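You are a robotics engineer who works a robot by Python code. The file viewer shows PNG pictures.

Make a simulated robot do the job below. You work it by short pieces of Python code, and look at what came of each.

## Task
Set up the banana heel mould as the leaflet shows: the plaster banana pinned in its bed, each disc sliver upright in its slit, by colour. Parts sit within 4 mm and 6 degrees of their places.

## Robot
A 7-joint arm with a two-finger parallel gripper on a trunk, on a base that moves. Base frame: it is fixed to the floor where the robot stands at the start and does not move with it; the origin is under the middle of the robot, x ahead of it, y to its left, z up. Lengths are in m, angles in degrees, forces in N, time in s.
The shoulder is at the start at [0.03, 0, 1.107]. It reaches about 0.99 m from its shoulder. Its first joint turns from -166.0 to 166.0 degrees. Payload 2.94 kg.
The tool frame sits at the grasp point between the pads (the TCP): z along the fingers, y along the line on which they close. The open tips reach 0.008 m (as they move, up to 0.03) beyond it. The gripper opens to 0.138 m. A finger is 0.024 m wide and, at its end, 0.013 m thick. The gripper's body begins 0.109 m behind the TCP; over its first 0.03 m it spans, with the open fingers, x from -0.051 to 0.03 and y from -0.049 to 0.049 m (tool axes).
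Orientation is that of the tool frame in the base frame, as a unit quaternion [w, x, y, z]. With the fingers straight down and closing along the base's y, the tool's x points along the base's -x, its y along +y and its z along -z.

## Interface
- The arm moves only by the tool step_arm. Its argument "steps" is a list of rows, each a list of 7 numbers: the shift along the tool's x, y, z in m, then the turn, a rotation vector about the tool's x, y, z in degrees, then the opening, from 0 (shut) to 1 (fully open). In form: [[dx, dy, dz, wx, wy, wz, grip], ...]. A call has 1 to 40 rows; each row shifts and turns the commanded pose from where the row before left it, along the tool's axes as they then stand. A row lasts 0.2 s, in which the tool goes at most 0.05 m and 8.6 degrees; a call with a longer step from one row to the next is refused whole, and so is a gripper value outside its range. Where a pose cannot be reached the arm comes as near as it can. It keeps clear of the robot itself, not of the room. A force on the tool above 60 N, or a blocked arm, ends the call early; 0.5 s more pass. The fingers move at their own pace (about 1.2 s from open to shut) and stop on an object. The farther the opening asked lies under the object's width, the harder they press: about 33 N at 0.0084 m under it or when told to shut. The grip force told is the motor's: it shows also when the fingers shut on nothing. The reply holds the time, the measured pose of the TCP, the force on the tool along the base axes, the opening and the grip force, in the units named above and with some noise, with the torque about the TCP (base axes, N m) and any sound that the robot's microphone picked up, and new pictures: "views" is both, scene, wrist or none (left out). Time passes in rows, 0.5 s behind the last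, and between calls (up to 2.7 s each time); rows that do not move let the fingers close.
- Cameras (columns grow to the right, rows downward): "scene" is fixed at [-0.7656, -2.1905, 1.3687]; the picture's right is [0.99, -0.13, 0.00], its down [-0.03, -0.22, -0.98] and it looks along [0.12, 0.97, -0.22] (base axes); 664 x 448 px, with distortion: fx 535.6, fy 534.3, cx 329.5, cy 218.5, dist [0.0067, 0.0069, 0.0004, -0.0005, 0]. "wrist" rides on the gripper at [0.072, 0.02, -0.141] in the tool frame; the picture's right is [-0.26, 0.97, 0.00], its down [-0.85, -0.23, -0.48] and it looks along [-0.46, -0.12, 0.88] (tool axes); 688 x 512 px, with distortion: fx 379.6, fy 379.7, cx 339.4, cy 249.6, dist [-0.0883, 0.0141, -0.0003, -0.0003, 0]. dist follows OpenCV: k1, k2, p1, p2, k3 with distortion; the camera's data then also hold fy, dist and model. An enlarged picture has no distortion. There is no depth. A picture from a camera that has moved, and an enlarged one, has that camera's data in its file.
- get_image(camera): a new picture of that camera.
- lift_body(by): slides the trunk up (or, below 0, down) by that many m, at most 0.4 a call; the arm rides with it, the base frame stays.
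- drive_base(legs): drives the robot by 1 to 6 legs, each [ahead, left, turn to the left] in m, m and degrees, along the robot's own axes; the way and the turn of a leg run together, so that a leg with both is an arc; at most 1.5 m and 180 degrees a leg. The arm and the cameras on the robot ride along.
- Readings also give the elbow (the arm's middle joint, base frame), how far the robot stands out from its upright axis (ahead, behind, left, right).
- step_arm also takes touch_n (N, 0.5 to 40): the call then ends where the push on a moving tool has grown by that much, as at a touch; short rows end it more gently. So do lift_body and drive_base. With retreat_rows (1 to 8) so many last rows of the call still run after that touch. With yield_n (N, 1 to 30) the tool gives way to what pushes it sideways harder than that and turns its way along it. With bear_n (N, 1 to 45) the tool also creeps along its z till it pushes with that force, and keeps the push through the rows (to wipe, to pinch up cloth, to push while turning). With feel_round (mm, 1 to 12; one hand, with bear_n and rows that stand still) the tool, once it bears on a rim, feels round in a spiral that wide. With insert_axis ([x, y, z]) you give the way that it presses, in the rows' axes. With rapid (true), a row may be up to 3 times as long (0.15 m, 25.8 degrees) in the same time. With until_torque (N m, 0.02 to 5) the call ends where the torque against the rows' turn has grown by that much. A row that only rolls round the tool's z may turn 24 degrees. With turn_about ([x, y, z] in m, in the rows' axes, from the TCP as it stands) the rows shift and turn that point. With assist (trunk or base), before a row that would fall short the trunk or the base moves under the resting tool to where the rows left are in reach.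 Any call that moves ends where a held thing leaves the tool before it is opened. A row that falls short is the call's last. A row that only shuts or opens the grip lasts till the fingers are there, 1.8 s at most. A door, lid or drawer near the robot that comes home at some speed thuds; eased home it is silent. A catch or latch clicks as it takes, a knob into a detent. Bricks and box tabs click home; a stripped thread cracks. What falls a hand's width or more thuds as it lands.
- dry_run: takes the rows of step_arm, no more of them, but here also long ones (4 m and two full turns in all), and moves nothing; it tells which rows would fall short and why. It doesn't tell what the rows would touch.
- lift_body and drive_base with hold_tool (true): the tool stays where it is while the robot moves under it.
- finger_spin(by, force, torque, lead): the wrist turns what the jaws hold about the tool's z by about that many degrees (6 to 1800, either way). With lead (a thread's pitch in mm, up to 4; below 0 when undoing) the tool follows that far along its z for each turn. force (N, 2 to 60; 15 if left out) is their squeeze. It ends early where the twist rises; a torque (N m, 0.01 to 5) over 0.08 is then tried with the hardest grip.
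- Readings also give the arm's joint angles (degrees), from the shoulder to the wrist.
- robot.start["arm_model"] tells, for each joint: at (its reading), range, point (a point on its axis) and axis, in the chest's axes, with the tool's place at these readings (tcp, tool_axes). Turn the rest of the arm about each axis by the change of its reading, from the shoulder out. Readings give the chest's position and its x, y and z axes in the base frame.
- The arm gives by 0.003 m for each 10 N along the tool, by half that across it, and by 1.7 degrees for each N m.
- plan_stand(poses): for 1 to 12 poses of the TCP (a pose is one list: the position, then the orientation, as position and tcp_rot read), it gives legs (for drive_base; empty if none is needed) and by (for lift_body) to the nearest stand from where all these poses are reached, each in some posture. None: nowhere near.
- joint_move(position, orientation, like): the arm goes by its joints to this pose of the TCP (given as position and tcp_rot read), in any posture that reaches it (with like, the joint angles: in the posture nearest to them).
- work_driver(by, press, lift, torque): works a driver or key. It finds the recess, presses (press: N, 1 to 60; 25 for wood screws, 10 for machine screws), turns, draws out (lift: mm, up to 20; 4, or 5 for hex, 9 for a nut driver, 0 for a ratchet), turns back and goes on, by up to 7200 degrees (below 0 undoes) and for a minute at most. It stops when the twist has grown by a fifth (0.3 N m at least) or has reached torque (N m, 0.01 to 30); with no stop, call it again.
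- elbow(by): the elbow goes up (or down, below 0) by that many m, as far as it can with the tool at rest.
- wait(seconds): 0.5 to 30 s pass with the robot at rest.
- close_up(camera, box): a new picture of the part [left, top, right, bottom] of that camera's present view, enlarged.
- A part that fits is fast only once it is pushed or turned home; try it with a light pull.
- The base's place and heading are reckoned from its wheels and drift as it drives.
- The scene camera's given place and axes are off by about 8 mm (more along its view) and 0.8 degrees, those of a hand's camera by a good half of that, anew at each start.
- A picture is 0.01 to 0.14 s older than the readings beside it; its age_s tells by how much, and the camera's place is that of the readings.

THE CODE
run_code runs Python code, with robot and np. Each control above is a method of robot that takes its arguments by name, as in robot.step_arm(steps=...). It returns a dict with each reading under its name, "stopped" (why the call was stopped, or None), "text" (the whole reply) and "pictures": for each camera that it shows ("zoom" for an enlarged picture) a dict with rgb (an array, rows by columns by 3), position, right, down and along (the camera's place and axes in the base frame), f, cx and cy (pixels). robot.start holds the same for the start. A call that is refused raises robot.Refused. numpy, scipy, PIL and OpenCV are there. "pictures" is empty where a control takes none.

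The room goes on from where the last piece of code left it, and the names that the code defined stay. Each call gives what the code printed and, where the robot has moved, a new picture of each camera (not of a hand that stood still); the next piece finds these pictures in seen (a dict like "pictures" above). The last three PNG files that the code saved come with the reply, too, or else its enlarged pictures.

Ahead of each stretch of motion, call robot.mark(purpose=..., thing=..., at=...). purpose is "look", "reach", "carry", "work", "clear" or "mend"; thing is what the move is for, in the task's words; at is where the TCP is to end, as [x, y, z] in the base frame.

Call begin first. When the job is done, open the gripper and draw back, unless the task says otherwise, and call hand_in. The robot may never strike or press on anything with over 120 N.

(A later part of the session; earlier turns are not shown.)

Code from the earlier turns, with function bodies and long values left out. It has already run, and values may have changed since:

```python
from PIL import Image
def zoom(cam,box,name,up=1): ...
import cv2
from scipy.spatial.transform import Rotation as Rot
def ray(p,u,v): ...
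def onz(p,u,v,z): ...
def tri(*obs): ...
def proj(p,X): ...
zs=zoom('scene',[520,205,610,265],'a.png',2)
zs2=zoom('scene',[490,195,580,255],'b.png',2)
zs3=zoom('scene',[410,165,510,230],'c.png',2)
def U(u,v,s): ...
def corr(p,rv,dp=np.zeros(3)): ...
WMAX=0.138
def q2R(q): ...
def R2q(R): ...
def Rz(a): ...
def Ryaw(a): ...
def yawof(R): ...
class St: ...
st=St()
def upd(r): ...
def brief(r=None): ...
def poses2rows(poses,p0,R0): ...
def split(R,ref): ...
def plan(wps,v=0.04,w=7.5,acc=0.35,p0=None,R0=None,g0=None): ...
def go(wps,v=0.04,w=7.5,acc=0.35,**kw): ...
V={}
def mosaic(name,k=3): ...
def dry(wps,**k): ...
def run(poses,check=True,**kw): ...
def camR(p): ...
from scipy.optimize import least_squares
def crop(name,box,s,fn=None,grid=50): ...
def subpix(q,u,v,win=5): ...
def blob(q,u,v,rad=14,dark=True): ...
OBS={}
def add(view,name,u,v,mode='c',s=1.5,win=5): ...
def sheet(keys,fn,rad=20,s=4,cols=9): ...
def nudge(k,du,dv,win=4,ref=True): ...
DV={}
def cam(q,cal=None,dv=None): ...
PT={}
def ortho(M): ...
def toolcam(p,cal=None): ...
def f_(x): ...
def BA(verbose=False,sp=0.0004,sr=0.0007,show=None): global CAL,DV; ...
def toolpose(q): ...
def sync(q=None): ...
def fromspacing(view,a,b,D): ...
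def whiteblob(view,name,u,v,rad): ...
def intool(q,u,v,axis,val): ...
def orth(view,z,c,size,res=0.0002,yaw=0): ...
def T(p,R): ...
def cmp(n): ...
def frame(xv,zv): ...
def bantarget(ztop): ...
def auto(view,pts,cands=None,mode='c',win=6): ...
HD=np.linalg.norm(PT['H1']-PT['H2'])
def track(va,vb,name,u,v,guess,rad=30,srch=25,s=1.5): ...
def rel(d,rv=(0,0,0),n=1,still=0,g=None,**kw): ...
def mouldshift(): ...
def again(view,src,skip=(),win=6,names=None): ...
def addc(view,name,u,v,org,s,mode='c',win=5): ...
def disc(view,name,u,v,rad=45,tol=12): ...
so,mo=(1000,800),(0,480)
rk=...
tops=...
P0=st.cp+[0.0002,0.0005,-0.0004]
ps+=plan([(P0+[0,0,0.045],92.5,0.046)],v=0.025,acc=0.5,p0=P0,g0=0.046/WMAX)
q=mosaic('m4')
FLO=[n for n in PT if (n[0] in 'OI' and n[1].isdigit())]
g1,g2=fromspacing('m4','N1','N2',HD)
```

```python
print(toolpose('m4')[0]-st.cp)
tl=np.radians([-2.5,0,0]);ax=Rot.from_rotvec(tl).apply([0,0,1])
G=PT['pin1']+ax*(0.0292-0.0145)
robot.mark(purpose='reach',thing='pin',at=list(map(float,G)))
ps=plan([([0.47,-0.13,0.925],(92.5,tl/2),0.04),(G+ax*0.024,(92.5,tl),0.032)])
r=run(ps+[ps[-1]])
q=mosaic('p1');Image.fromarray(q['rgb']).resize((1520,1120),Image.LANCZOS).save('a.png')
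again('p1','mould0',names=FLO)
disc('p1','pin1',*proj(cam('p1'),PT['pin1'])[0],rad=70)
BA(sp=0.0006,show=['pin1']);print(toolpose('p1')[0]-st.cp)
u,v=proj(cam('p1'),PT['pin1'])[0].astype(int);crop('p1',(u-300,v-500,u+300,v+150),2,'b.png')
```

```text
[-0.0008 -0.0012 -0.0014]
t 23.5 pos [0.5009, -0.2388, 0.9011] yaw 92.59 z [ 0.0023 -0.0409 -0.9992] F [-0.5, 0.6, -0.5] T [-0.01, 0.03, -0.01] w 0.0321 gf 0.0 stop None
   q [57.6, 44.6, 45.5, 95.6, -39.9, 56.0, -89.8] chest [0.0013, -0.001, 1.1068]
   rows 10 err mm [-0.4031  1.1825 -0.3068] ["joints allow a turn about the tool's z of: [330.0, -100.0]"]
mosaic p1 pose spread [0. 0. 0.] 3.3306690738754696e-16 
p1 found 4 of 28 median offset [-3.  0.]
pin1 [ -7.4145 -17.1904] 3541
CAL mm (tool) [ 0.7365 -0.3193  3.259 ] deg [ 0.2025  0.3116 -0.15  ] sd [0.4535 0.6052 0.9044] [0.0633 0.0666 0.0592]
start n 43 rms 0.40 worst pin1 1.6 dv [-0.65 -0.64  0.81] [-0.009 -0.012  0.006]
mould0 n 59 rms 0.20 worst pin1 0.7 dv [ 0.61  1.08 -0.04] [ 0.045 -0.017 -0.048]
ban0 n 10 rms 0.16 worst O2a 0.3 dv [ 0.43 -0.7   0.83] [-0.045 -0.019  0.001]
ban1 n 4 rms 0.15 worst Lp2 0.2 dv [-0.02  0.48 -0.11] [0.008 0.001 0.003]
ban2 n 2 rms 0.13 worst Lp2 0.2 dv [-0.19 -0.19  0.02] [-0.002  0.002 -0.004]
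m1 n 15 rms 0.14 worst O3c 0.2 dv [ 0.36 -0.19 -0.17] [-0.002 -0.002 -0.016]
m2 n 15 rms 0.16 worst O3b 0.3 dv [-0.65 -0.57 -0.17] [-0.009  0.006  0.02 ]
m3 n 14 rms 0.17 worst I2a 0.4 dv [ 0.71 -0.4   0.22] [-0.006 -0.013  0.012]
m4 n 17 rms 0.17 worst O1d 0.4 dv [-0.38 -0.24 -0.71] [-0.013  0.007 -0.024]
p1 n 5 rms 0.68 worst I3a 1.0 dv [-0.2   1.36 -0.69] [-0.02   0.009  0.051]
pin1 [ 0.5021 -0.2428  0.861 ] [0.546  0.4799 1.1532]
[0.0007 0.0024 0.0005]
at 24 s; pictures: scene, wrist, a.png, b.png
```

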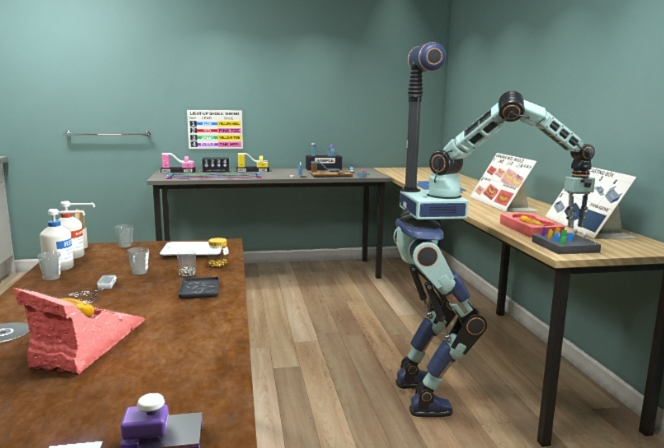

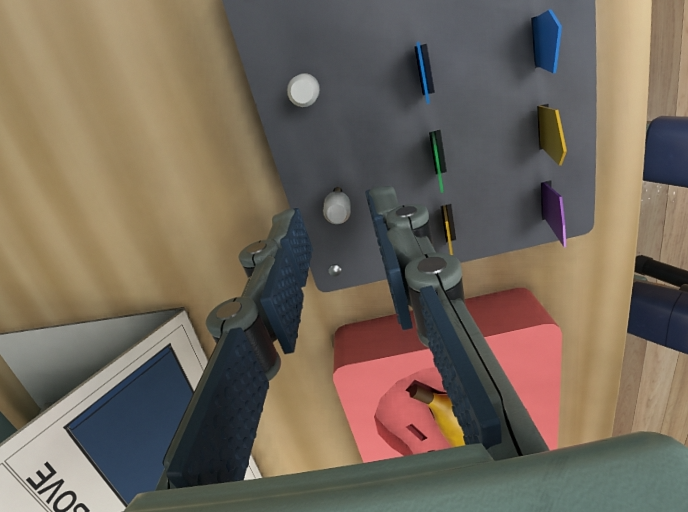

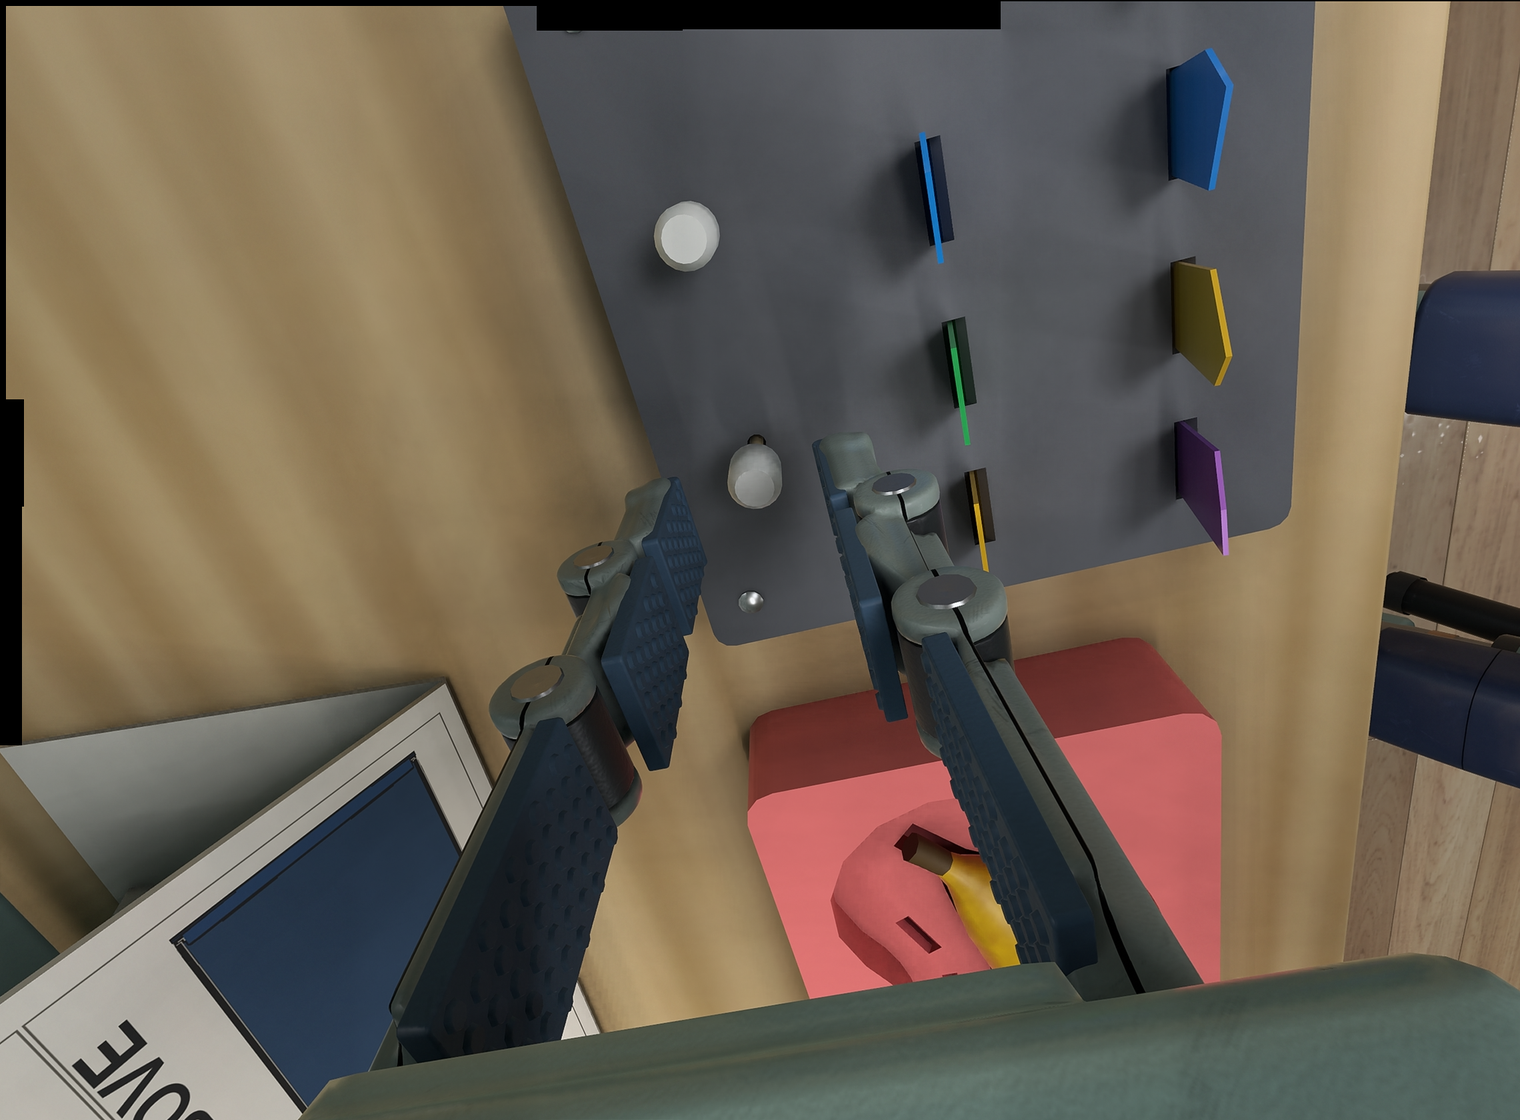

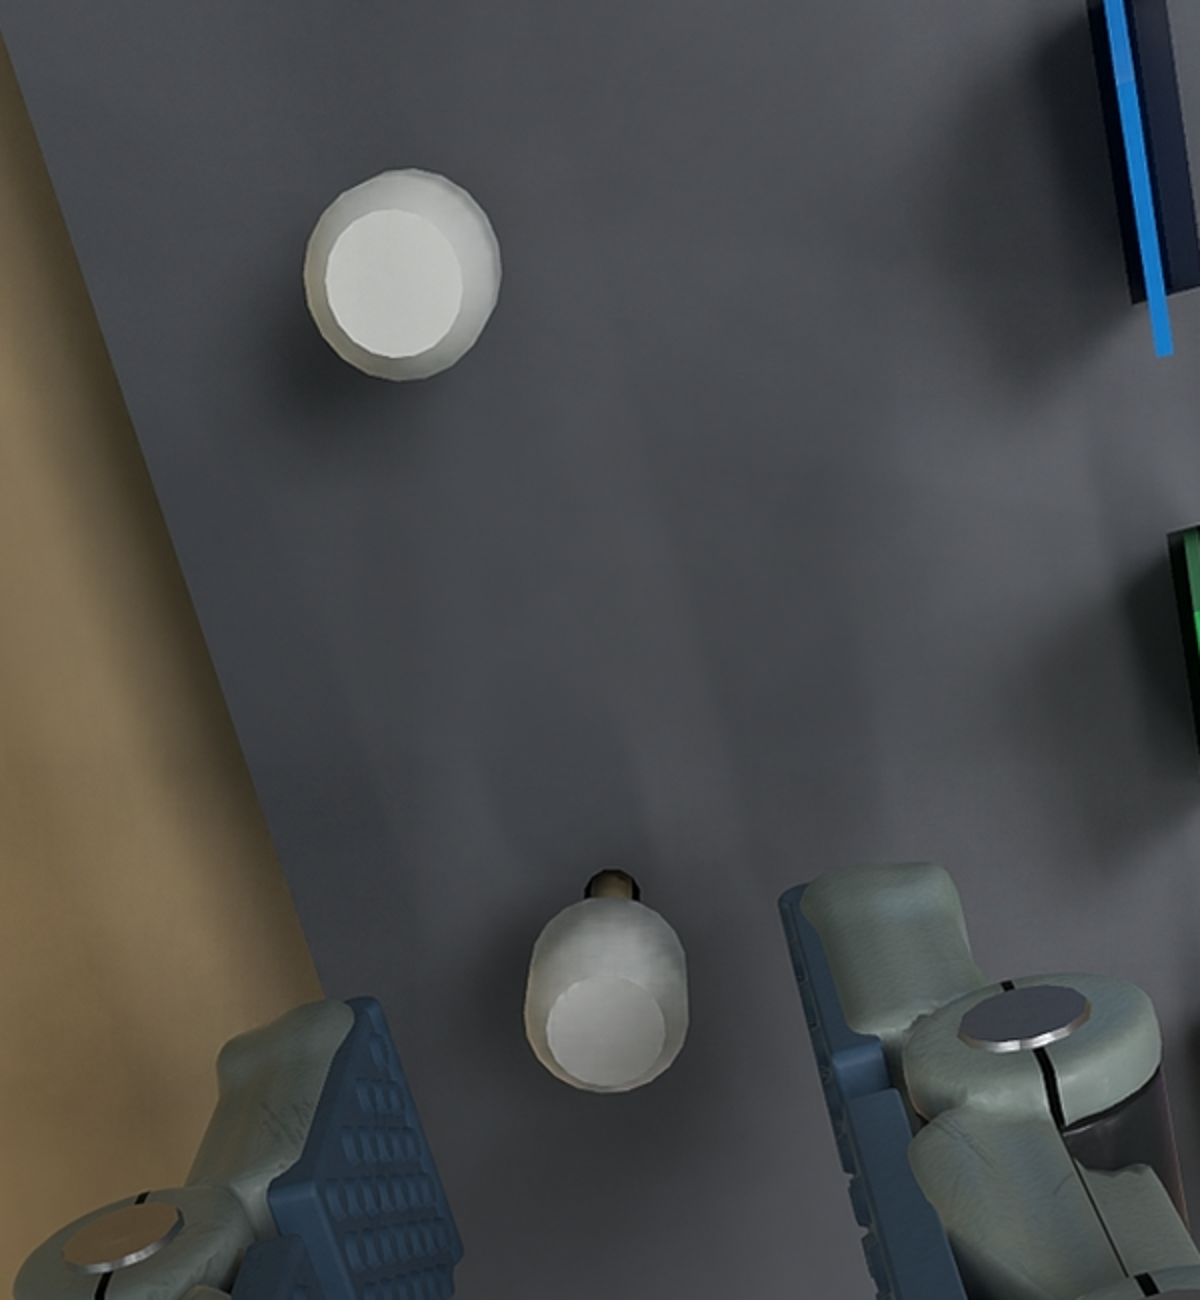

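```python
org=(u-300,v-500)
addc('p1','pin1',606,1031,org,2,'m');addc('p1','pin2',394,284,org,2,'m');addc('p1','R_h1',613,896,org,2,'m')
for n,(a,b) in {'R_B2a':(940,135),'R_B2b':(954,239),'R_G2a':(965,317),'R_G2b':(977,403),'R_Y2a':(986,468),'R_Y2b':(996,540),'R_Y1a':(1195,258),'R_Pa':(1197,418),'cblue':(170,939),'cblue2':(415,751)}.items(): add('p1',n,a,b)
OBS[('p1','cblue')]=OBS.pop(('p1','cblue2'))
for n,(a,b) in {'S_B2p':(941,262),'S_G2p':(967,444),'S_Y2p':(986,571),'S_Pp':(1226,554),'S_B1p':(1212,189),'S_Y1p':(1219,385),'S_Y1m':(1214,269)}.items(): add('p1',n,a,b,'m')
BA(sp=0.0006,show=['pin1','pin2','R_h1','R_h2','H1','H2']);print(toolpose('p1')[0]-st.cp)
g1,g2=fromspacing('m4','N1','N2',HD);print(g1,g2,(g1-PT['H1'])*1000,(g2-PT['H2'])*1000)
c=cam('p1')
def dist(view,a,b,z,org=(0,0),s=1): 
    f=lambda p:onz(cam(view),*(np.array(U(*p,s))+org),z)
    return np.linalg.norm(f(a)-f(b))*1000
print('knob',dist('p1',(524,1010),(689,1010),0.859,org,2),'hole',dist('p1',(584,895),(641,895),0.8308,org,2),'shaft',dist('p1',(592,892),(633,892),0.8308,org,2))
print('banana hole',dist('m4',(709,374),(730.5,374),0.8513,s=1/1.5))
```

```text
CAL mm (tool) [ 0.9849 -0.5612  3.3488] deg [ 0.1655  0.3983 -0.1091] sd [0.4011 0.5789 0.8985] [0.0475 0.0505 0.0572]
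start n 43 rms 1.87 worst S_Y2p 11.7 dv [-0.48 -0.63 -0.08] [-0.04  -0.017  0.057]
mould0 n 59 rms 0.76 worst S_Y2p 4.9 dv [0.46 1.11 0.17] [ 0.049 -0.008 -0.028]
ban0 n 10 rms 0.19 worst O2a 0.3 dv [ 0.31 -0.79  0.88] [-0.051 -0.016 -0.002]
ban1 n 4 rms 0.14 worst Lp2 0.2 dv [-0.03  0.5  -0.1 ] [0.008 0.001 0.003]
ban2 n 2 rms 0.12 worst Lp2 0.1 dv [-0.15 -0.17  0.04] [-0.002  0.001 -0.003]
m1 n 15 rms 0.13 worst O3c 0.2 dv [ 0.39  0.03 -0.12] [ 0.002 -0.003 -0.013]
m2 n 15 rms 0.17 worst O3b 0.3 dv [-0.65 -0.32 -0.13] [-0.005  0.004  0.023]
m3 n 14 rms 0.18 worst I2a 0.4 dv [ 0.71 -0.16  0.26] [-0.003 -0.014  0.015]
m4 n 17 rms 0.21 worst O1d 0.5 dv [-0.33 -0.03 -0.66] [-0.014  0.003 -0.021]
p1 n 23 rms 1.80 worst S_Y2p 8.2 dv [-0.25  0.46 -0.26] [-0.025  0.046 -0.031]
H1 [0.4358 0.0442 0.8182] [0.3377 0.3941 1.1295]
H2 [ 0.4382 -0.0144  0.8181] [0.3712 0.3941 1.1621]
R_h1 [ 0.5014 -0.2432  0.8299] [0.5367 0.4589 1.0957]
R_h2 [ 0.5037 -0.3033  0.8298] [0.6258 0.5577 1.0967]
pin1 [ 0.502  -0.2414  0.862 ] [0.5301 0.4552 1.0957]
pin2 [ 0.5047 -0.3015  0.8618] [0.583  0.504  1.1106]
[0.0009 0.0012 0.0008]
[0.4353 0.0428 0.8513] [ 0.4377 -0.0155  0.8513] [-0.4633 -1.362  33.0995] [-0.5388 -1.0752 33.195 ]
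knob 14.109560007014364 hole 5.492748221162006 shaft 3.948567732155162
banana hole 5.456508353906197
at 24 s; pictures: none, as the robot has not moved
```

```python
OBS.pop(('p1','S_Y2p'))
BA(sp=0.0006,show=['pin1','pin2','R_h1','R_h2','H1','H2']);print(toolpose('p1')[0]-st.cp)
HD=np.linalg.norm(PT['H1']-PT['H2'])
g1,g2=fromspacing('m4','N1','N2',HD);print(g1,g2,(g1-PT['H1'])*1000,(g2-PT['H2'])*1000)
sync('p1')
G=PT['pin1']+ax*(0.0292-0.014)
robot.mark(purpose='reach',thing='pin',at=list(map(float,G)))
ps=plan([(G,(92.5,tl),0.026)],v=0.012,acc=0.5)
ps+=[ps[-1],(G,ps[-1][1],0.004/WMAX),(G,ps[-1][1],0.004/WMAX)]
r=run(ps)
q=mosaic('p2');crop('p2',(800,450,1500,1050),2,'a.png')
RK=[n for n in PT if n.startswith('R_') and n[2]!='h']
again('p2','p1',names=[n for n in RK+FLO if ('p1',n) in OBS])
def locate(view,sp=0.0006,sr=0.0007):
    ks=[k for k in OBS if k[0]==view and k[1] in PT];X=np.array([PT[k[1]] for k in ks]);uv=np.array([OBS[k] for k in ks])
    f=lambda d:np.r_[(proj(cam(V[view],None,d),X)-uv).ravel()/0.7,d[:3]/sp,d[3:]/sr]
    s=least_squares(f,np.zeros(6),x_scale=1e-3,loss='soft_l1');DV[view]=s.x
    print('locate',view,len(ks),'rms %.2f'%np.sqrt((s.fun[:-6]**2).mean()*2*0.49),'dv',(s.x[:3]*1000).round(2),np.degrees(s.x[3:]).round(3),'tool-cmd mm',((toolpose(view)[0]-st.cp)*1000).round(2),np.degrees(Rot.from_matrix(toolpose(view)[1]@st.cR.T).as_rotvec()).round(2))
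locate('p2')
SB=zoom('scene',[535,195,625,255],'b.png',2)
```

```text
CAL mm (tool) [ 1.249  -0.1129  3.35  ] deg [ 0.092   0.3164 -0.1557] sd [0.402  0.5792 0.8986] [0.0477 0.0508 0.0572]
start n 43 rms 0.35 worst O1a 0.9 dv [-0.36 -0.32  0.33] [-0.03  -0.01   0.045]
mould0 n 59 rms 0.33 worst S_Y1p 1.1 dv [0.58 0.96 0.06] [ 0.05  -0.    -0.019]
ban0 n 10 rms 0.14 worst O2a 0.2 dv [ 0.27 -0.65  0.73] [-0.038 -0.014 -0.007]
ban1 n 4 rms 0.14 worst Lp2 0.2 dv [-0.08  0.51 -0.11] [0.009 0.001 0.002]
ban2 n 2 rms 0.12 worst Lp2 0.1 dv [-0.26 -0.23 -0.06] [-0.002  0.003 -0.005]
m1 n 15 rms 0.14 worst O3c 0.2 dv [ 0.43 -0.01 -0.1 ] [ 0.001 -0.003 -0.012]
m2 n 15 rms 0.16 worst O3b 0.3 dv [-0.58 -0.37 -0.08] [-0.007  0.004  0.025]
m3 n 14 rms 0.17 worst I2a 0.4 dv [ 0.78 -0.19  0.3 ] [-0.003 -0.014  0.014]
m4 n 17 rms 0.20 worst O1d 0.4 dv [-0.33 -0.1  -0.69] [-0.016  0.004 -0.017]
p1 n 22 rms 0.41 worst S_Y1p 0.8 dv [-0.46  0.41 -0.39] [ 0.002  0.026 -0.025]
H1 [0.4358 0.0438 0.8187] [0.3379 0.3945 1.1295]
H2 [ 0.4381 -0.0146  0.8188] [0.3714 0.3942 1.1623]
R_h1 [ 0.5012 -0.2434  0.8305] [0.5373 0.4591 1.0961]
R_h2 [ 0.5038 -0.3035  0.8305] [0.6264 0.5582 1.0971]
pin1 [ 0.5018 -0.2416  0.8625] [0.5307 0.4556 1.0958]
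pin2 [ 0.5044 -0.3016  0.8625] [0.5836 0.5042 1.1109]
[0.0003 0.0009 0.0007]
[0.4353 0.043  0.8508] [ 0.4377 -0.0155  0.8508] [-0.4555 -0.8949 32.1907] [-0.4961 -0.8967 32.072 ]
sync: pose [ 0.5016 -0.2391  0.9022] yaw 92.70 z [ 0.0036 -0.04   -0.9992] off cmd mm [0.26 0.91 0.74] off reading [ 0.66 -0.27  1.05]
t 25.6 pos [0.5036, -0.2418, 0.8755] yaw 92.59 z [ 0.0011 -0.048  -0.9988] F [-0.8, 0.0, -0.2] T [0.0, -0.01, 0.0] w 0.0139 gf 28.3 stop None
   q [56.1, 46.7, 43.3, 96.0, -42.0, 53.4, -88.3] chest [0.0013, -0.001, 1.1068]
   rows 7 err mm [ 1.81   -0.8508 -2.2126] ['mean force: [0.07, 0.0, 0.2]', "joints allow a turn about the tool's z of: [330.0, -100.0]"]
mosaic p2 pose spread [0. 0. 0.] 3.3306690738754696e-16 
p2 found 7 of 12 median offset [ 2. -3.]
locate p2 7 rms 0.24 dv [0.38 0.3  0.31] [ 0.006  0.    -0.012] tool-cmd mm [ 0.71 -0.49 -0.89] [-0.33 -0.15  0.2 ]
at 26 s; pictures: scene, wrist, a.png, b.png
```

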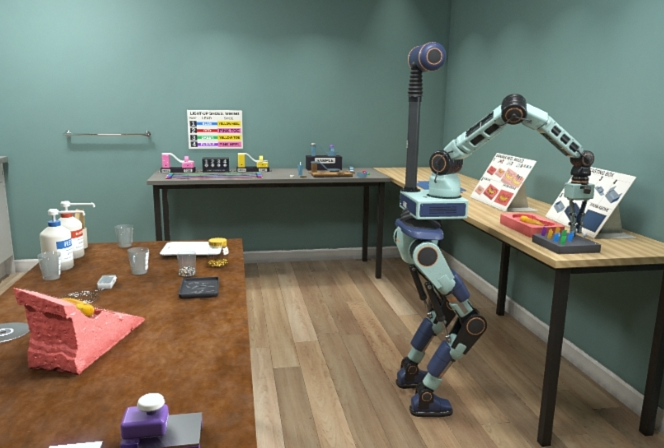

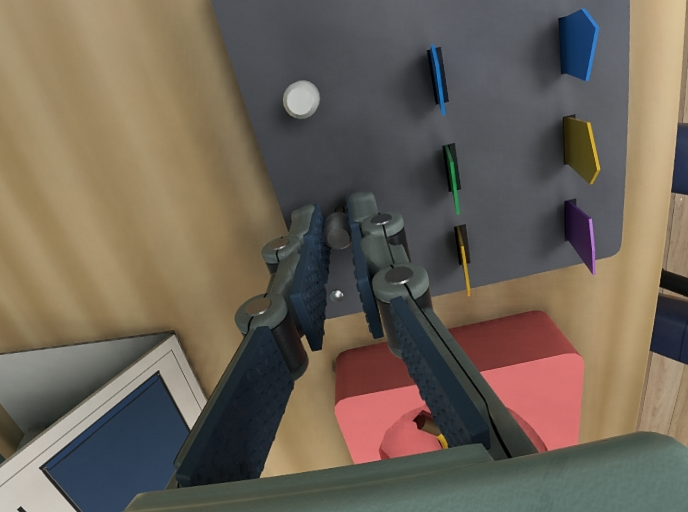

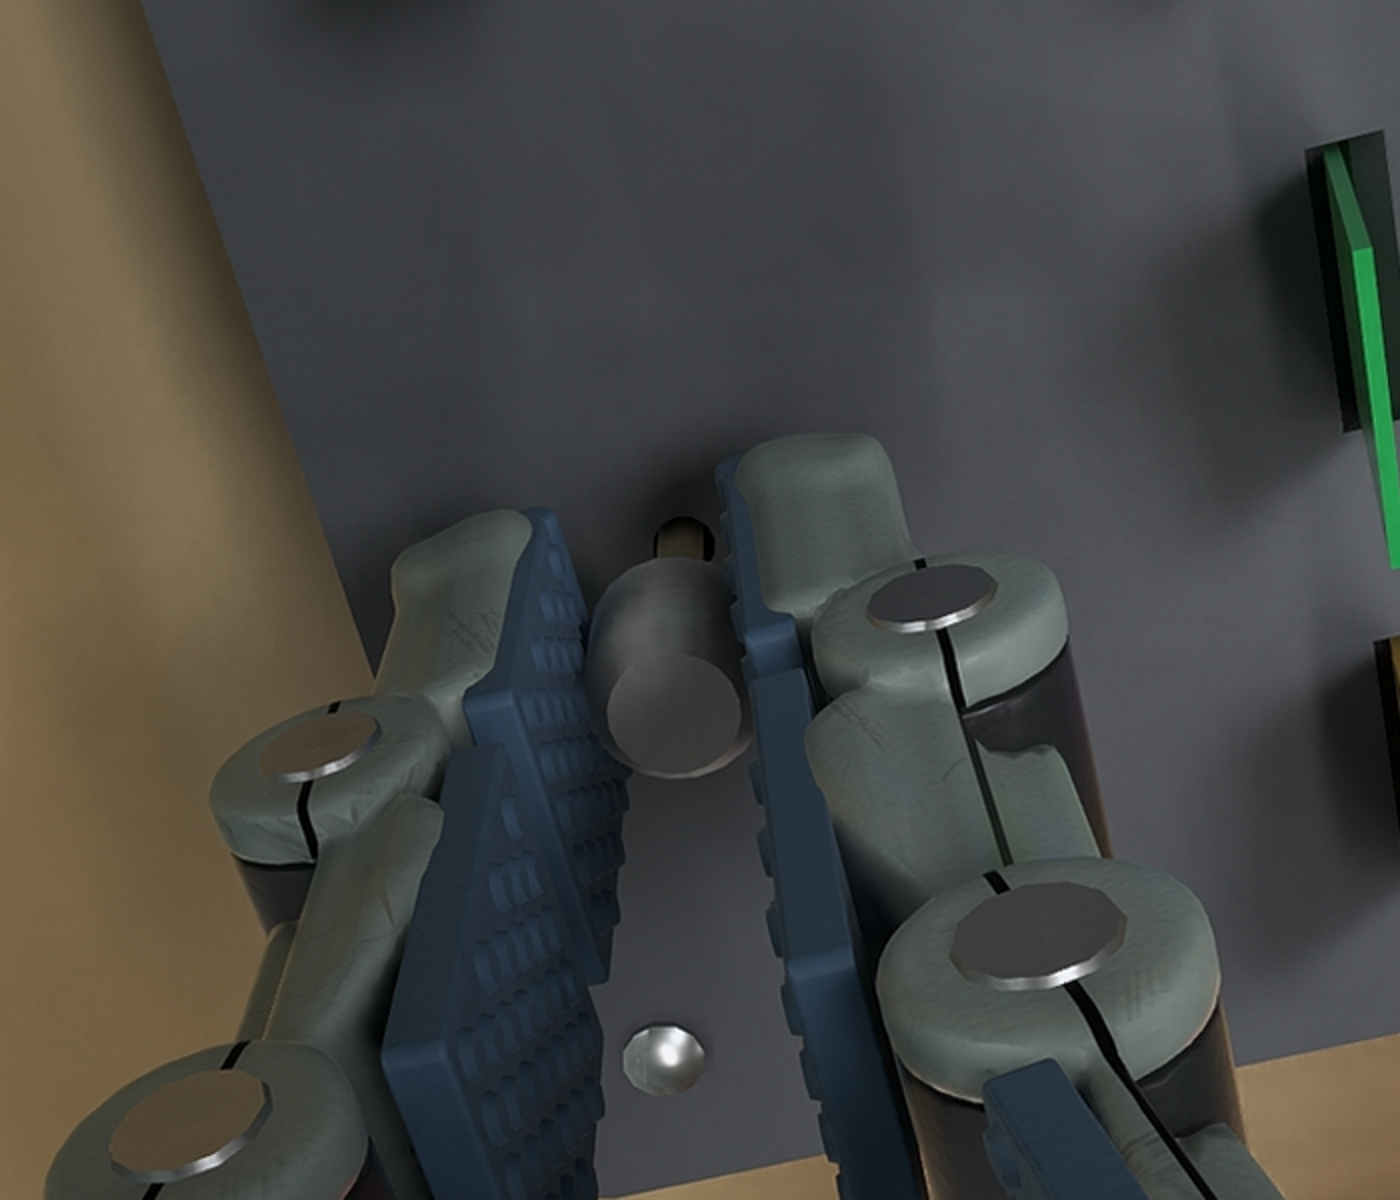

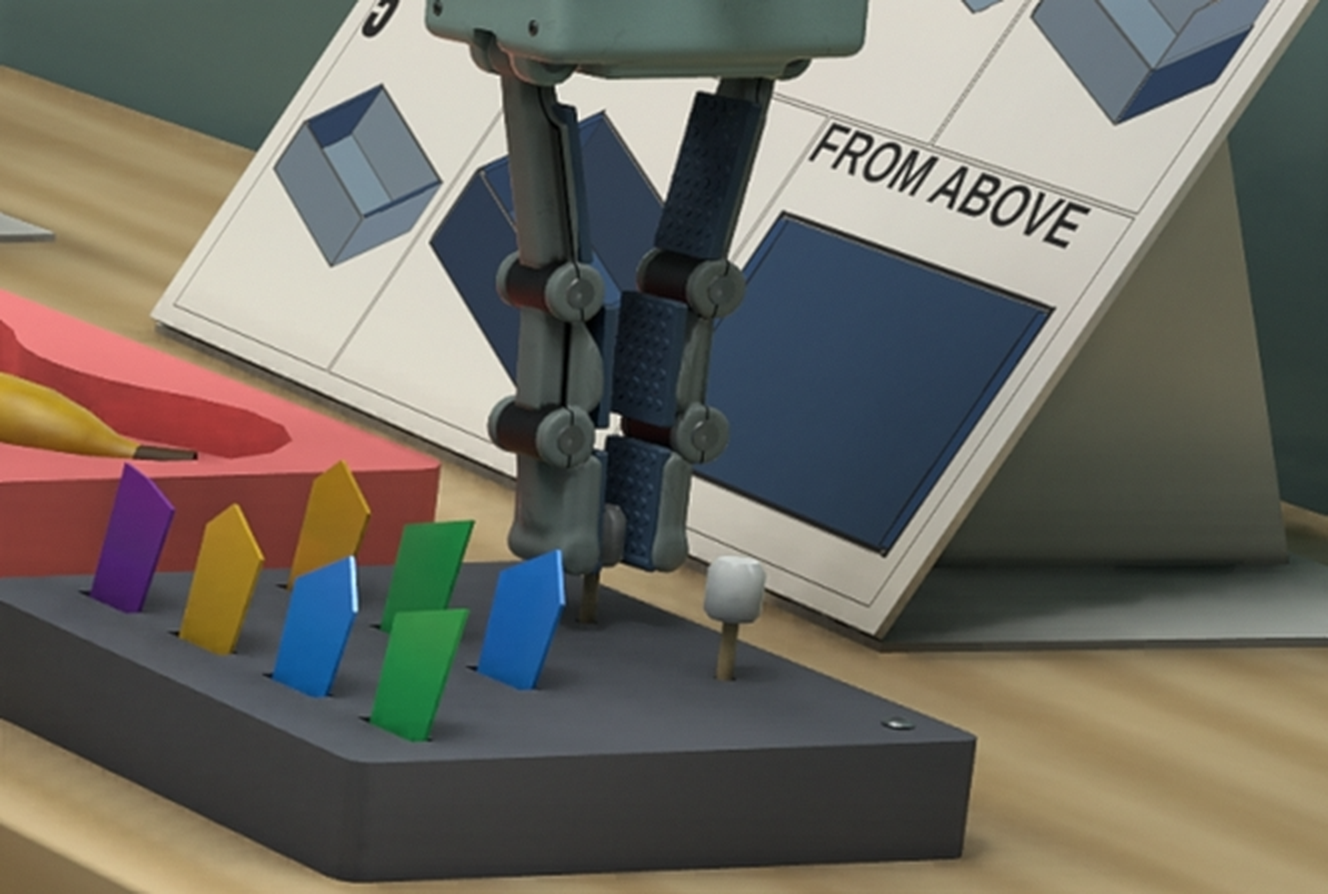

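```python
N1,N2=g1.copy(),g2.copy()
p,R=toolpose('p2');TOP=R.T@(onz(cam('p2'),*(np.array(U(674,714,2))+(800,450)),PT['pin1'][2])-p);print('pin top in tool',TOP)
sync('p2');P0=st.cp.copy()
robot.mark(purpose='carry',thing='pin',at=[float(N1[0]),float(N1[1]),0.882])
ps=plan([(P0+ax*0.03,(92.5,tl),None),(P0+ax*0.05+[0,0.003,0],(92.5,tl),None),([0.475,-0.11,0.95],(92.5,tl/3),None),([N1[0],N1[1],0.936],92.5,None)],acc=0.25)
r=run(ps+[ps[-1]]*2)
q=mosaic('p3');crop('p3',(800,450,1500,1050),2,'a.png')
again('p3','mould0',names=FLO);locate('p3')
SP=zoom('scene',[480,185,570,245],'b.png',2)
```

```text
pin top in tool [-0.0005  0.0003  0.0143]
sync: pose [ 0.5025 -0.2414  0.8768] yaw 92.70 z [ 0.0028 -0.0494 -0.9988] off cmd mm [ 0.71 -0.49 -0.89] off reading [-1.1   0.36  1.32]
t 28.5 pos [0.4368, 0.0415, 0.9362] yaw 91.94 z [-0.0085 -0.0001 -1.    ] F [-0.5, -0.1, 0.1] T [-0.01, -0.01, -0.01] w 0.0139 gf 28.6 stop None
   q [40.1, 28.3, 55.6, 118.1, -30.8, 49.7, -58.8] chest [0.0013, -0.0011, 1.1067]
   rows 14 err mm [ 1.4965 -1.4548  0.2   ] ['mean force: [-0.02, 0.29, -0.46]', "joints allow a turn about the tool's z of: [260.0, -140.0]"]
mosaic p3 pose spread [0. 0. 0.] 3.3306690738754696e-16 
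p3 found 23 of 28 median offset [-3. -7.]
locate p3 23 rms 0.95 dv [-0.15  1.38  0.18] [0.001 0.016 0.013] tool-cmd mm [1.82 0.06 1.38] [-0.13  0.4  -0.39]
at 29 s; pictures: scene, wrist, a.png, b.png
```

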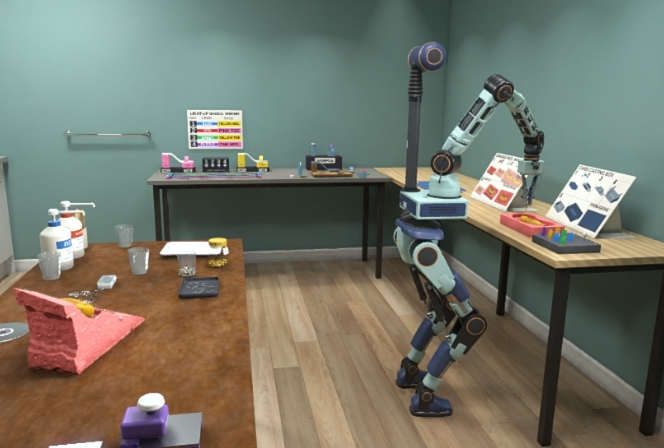

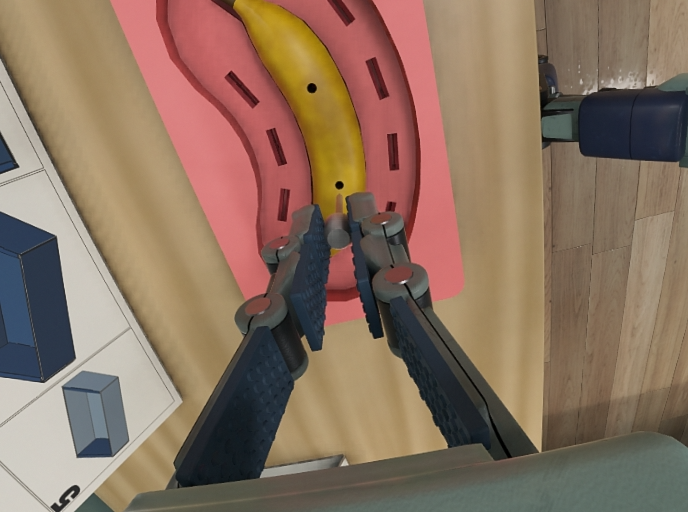

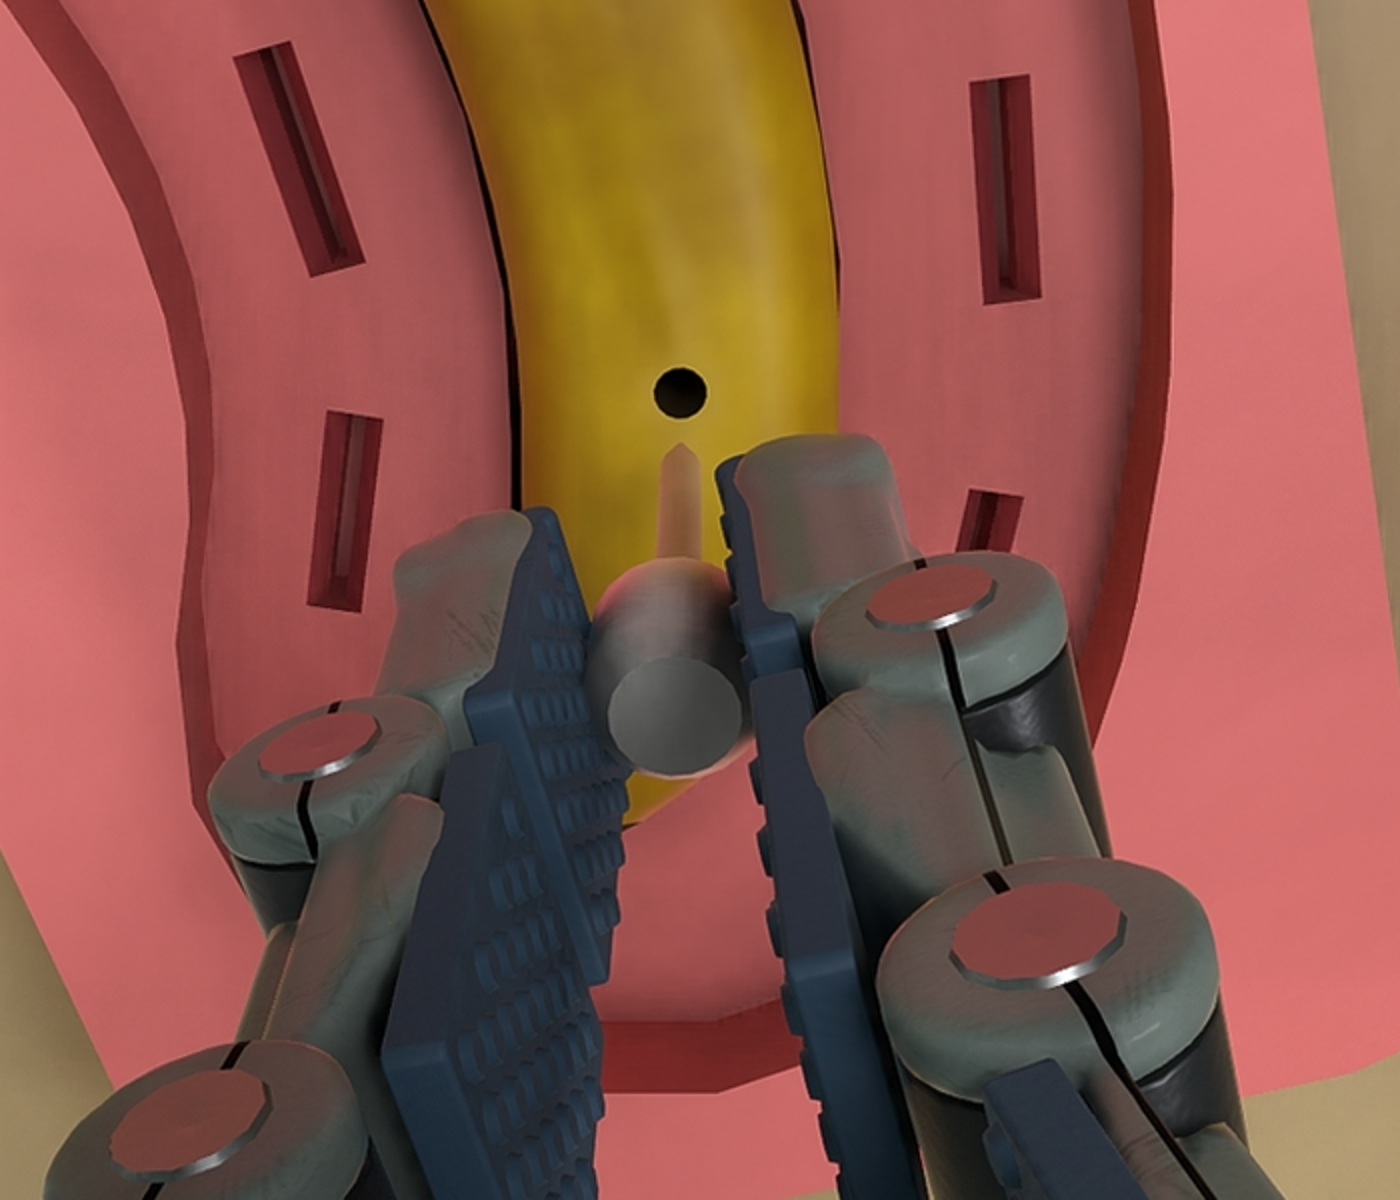

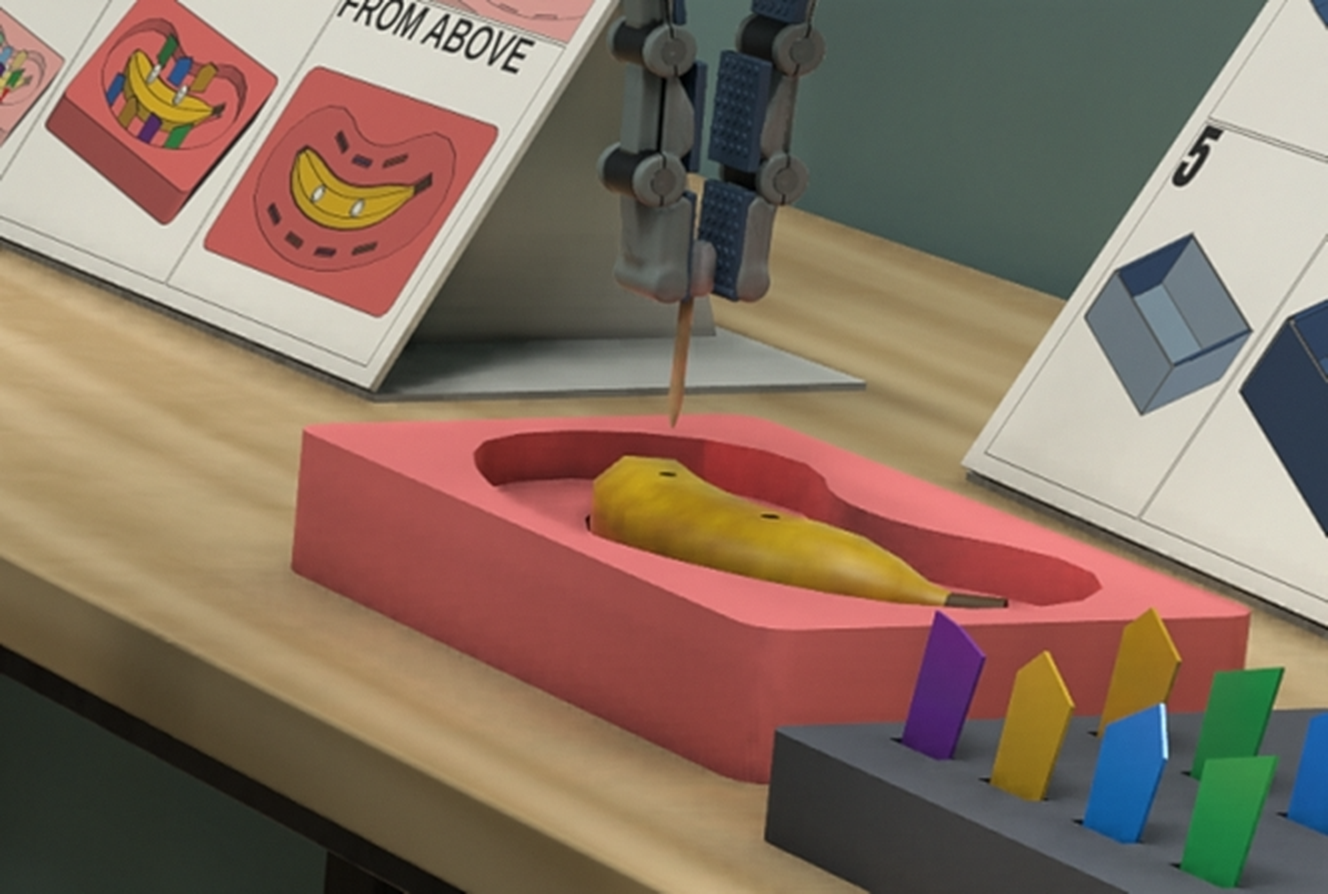

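```python
for n,X in (('N1',N1),('N2',N2)): OBS[('p3',n)]=blob(V['p3'],*proj(cam('p3'),X)[0],rad=24)
BA(sp=0.0006,show=['N1','N2','H1','H2'])
# scene camera: correct its pose from points known by now
sc_obs=[(zs,(818,357),'pin1'),(zs,(957,411),'pin2'),(zs,(1120,574),'screw2'),(zs,(349,315),'S_Pp'),(zs,(458,355),'S_Y1t'),(zs,(564,312),'S_Y2t'),(zs,(695,373),'S_G2m'),(zs,(780,402),'S_B2t'),(SP,(668,474),'N1'),(SP,(770,517),'N2'),(zs3,(962,537),'BH1'),(zs3,(846,513),'BH2')]
def fsc(x): return np.r_[np.concatenate([(proj(corr(p,x[3:],x[:3]),PT[n])[0]-U(*uv,2)) for p,uv,n in sc_obs])/0.5,x[:3]/0.01]
s=least_squares(fsc,np.zeros(6),x_scale=1e-3);SCAL=s.x;print(SCAL,s.fun.round(1))
def scam(p): return corr(p,SCAL[3:],SCAL[:3])
off=proj(scam(SP),PT['N1'])[0]-U(668,474,2)
tip,e=tri((cam('p3'),*(np.array(U(680,445,2))+(800,450))),(scam(SP),*(np.array(U(673,427,2))+off)))
p,R=toolpose('p3');TIP=R.T@(tip-p);print(tip,e,(tip-PT['N1'])*1000,TIP,TOP,np.linalg.norm(TIP-TOP))
```

```text
CAL mm (tool) [ 1.1439 -0.1405  3.3604] deg [ 0.0869  0.313  -0.1447] sd [0.3831 0.5744 0.8966] [0.0464 0.0478 0.0536]
start n 43 rms 0.36 worst O1a 1.0 dv [-0.39 -0.3   0.18] [-0.03  -0.006  0.044]
mould0 n 64 rms 0.32 worst S_Y1p 1.1 dv [ 0.52  0.85 -0.06] [ 0.049  0.003 -0.021]
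ban0 n 10 rms 0.16 worst O2c 0.3 dv [ 0.25 -0.69  0.73] [-0.041 -0.013 -0.006]
ban1 n 4 rms 0.14 worst Lp2 0.2 dv [-0.02  0.51 -0.08] [0.008 0.001 0.003]
ban2 n 2 rms 0.12 worst Lp2 0.1 dv [-0.22 -0.23 -0.02] [-0.002  0.002 -0.004]
m1 n 15 rms 0.14 worst O3c 0.2 dv [ 0.42 -0.24 -0.17] [-0.003 -0.003 -0.013]
m2 n 15 rms 0.16 worst O3b 0.3 dv [-0.58 -0.59 -0.14] [-0.01   0.005  0.024]
m3 n 14 rms 0.18 worst I2a 0.4 dv [ 0.78 -0.42  0.24] [-0.007 -0.014  0.014]
m4 n 19 rms 0.19 worst O1d 0.4 dv [-0.33 -0.32 -0.78] [-0.02   0.004 -0.019]
p1 n 22 rms 0.41 worst S_Y1p 0.8 dv [-0.54  0.25 -0.47] [-0.     0.025 -0.023]
p2 n 7 rms 0.14 worst R_G2a 0.2 dv [0.29 0.15 0.22] [ 0.003 -0.001 -0.008]
p3 n 25 rms 0.15 worst I2a 0.4 dv [-0.18  1.02  0.36] [0.021 0.002 0.011]
H1 [0.4358 0.0437 0.8187] [0.319  0.3779 1.1202]
H2 [ 0.4382 -0.0148  0.8188] [0.348  0.3805 1.1496]
N1 [0.4354 0.0429 0.8507] [0.3104 0.567  1.482 ]
N2 [ 0.4377 -0.0155  0.8503] [0.3277 0.3643 1.4466]
[-0.0127 -0.0046 -0.0025  0.0015  0.0133 -0.0112] [ 0.9  0.3  1.2 -0.3 -0.7  0.8 -0.   0.8 -0.5  0.9  0.4  0.4 -0.7 -1.9 -1.3 -1.8  0.6  0.9  0.7  0.9 -0.3 -0.7 -0.6 -0.5 -1.3 -0.5 -0.2]
[0.4356 0.0431 0.8655] [0. 0.] [ 0.2347  0.2615 14.8748] [-0.0005  0.0011  0.0721] [-0.0005  0.0003  0.0143] 0.057774662468899285
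at 29 s; pictures: none, as the robot has not moved
```

```python
def align(a,b):
    a=a/np.linalg.norm(a);b=np.array(b,float)/np.linalg.norm(b);c=np.cross(a,b);return Rot.from_rotvec(c/(np.linalg.norm(c)+1e-12)*np.arctan2(np.linalg.norm(c),a@b)).as_matrix()
sync('p3')
Rt=align(st.cR@(TIP-TOP),[0,0,-1])@st.cR
aim=PT['N1']*0.6+PT['H1']*0.4
def tcp_for(z): return np.array([aim[0],aim[1],z])-Rt@TIP
robot.mark(purpose='work',thing='pin',at=list(map(float,tcp_for(0.8087))))
ps=[(tcp_for(z),Rt,st.g) for z in [0.862,0.858,0.854,0.850,0.846,0.841,0.836,0.831,0.826,0.822,0.819,0.816,0.813,0.811,0.809,0.8075,0.806]]
r=run(ps,touch_n=6)
print('tip z',st.p[2]+0.001-TIP[2])
q=mosaic('p4');crop('p4',(800,450,1500,1050),2,'a.png')
again('p4','mould0',names=FLO);locate('p4');p,R=toolpose('p4');print('tip',p+R@TIP,'top',p+R@TOP)
SP=zoom('scene',[480,185,570,245],'b.png',2)
```

```text
sync: pose [0.4371 0.0428 0.9376] yaw 92.11 z [-0.0067 -0.0019 -1.    ] off cmd mm [ 1.85 -0.14  1.58] off reading [0.35 1.31 1.38]
t 32.3 pos [0.4344, 0.0443, 0.881] yaw 92.59 z [ 0.0084  0.0058 -0.9999] F [-0.7, -0.6, 0.8] T [-0.02, 0.01, -0.02] w 0.0139 gf 28.8 stop stopped in row 16: the force on the tool changed by as much as was asked; the commanded pose now lies on the row's line, as far along as the tool got
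   q [34.6, 33.2, 48.6, 121.4, -38.2, 41.1, -53.3] chest [0.0013, -0.001, 1.1067]
   rows 17 err mm [-1.3246  1.6422  2.9378] ["joints allow a turn about the tool's z of: [310.0, -140.0]", "stopped in row 16: the force on the tool changed by as much as was asked; the commanded pose now lies on the row's line, as far along as the tool got"]
tip z 0.809944952851098
mosaic p4 pose spread [0. 0. 0.] 2.220446049250313e-16 
p4 found 20 of 28 median offset [-1. -6.]
locate p4 20 rms 0.60 dv [0.12 0.82 0.38] [-0.001 -0.003  0.049] tool-cmd mm [ 0.95 -0.42  0.47] [ 0.05 -0.25  0.01]
tip [0.4352 0.0448 0.8094] top [0.4352 0.0445 0.8672]
at 32 s; pictures: scene, wrist, a.png, b.png
```

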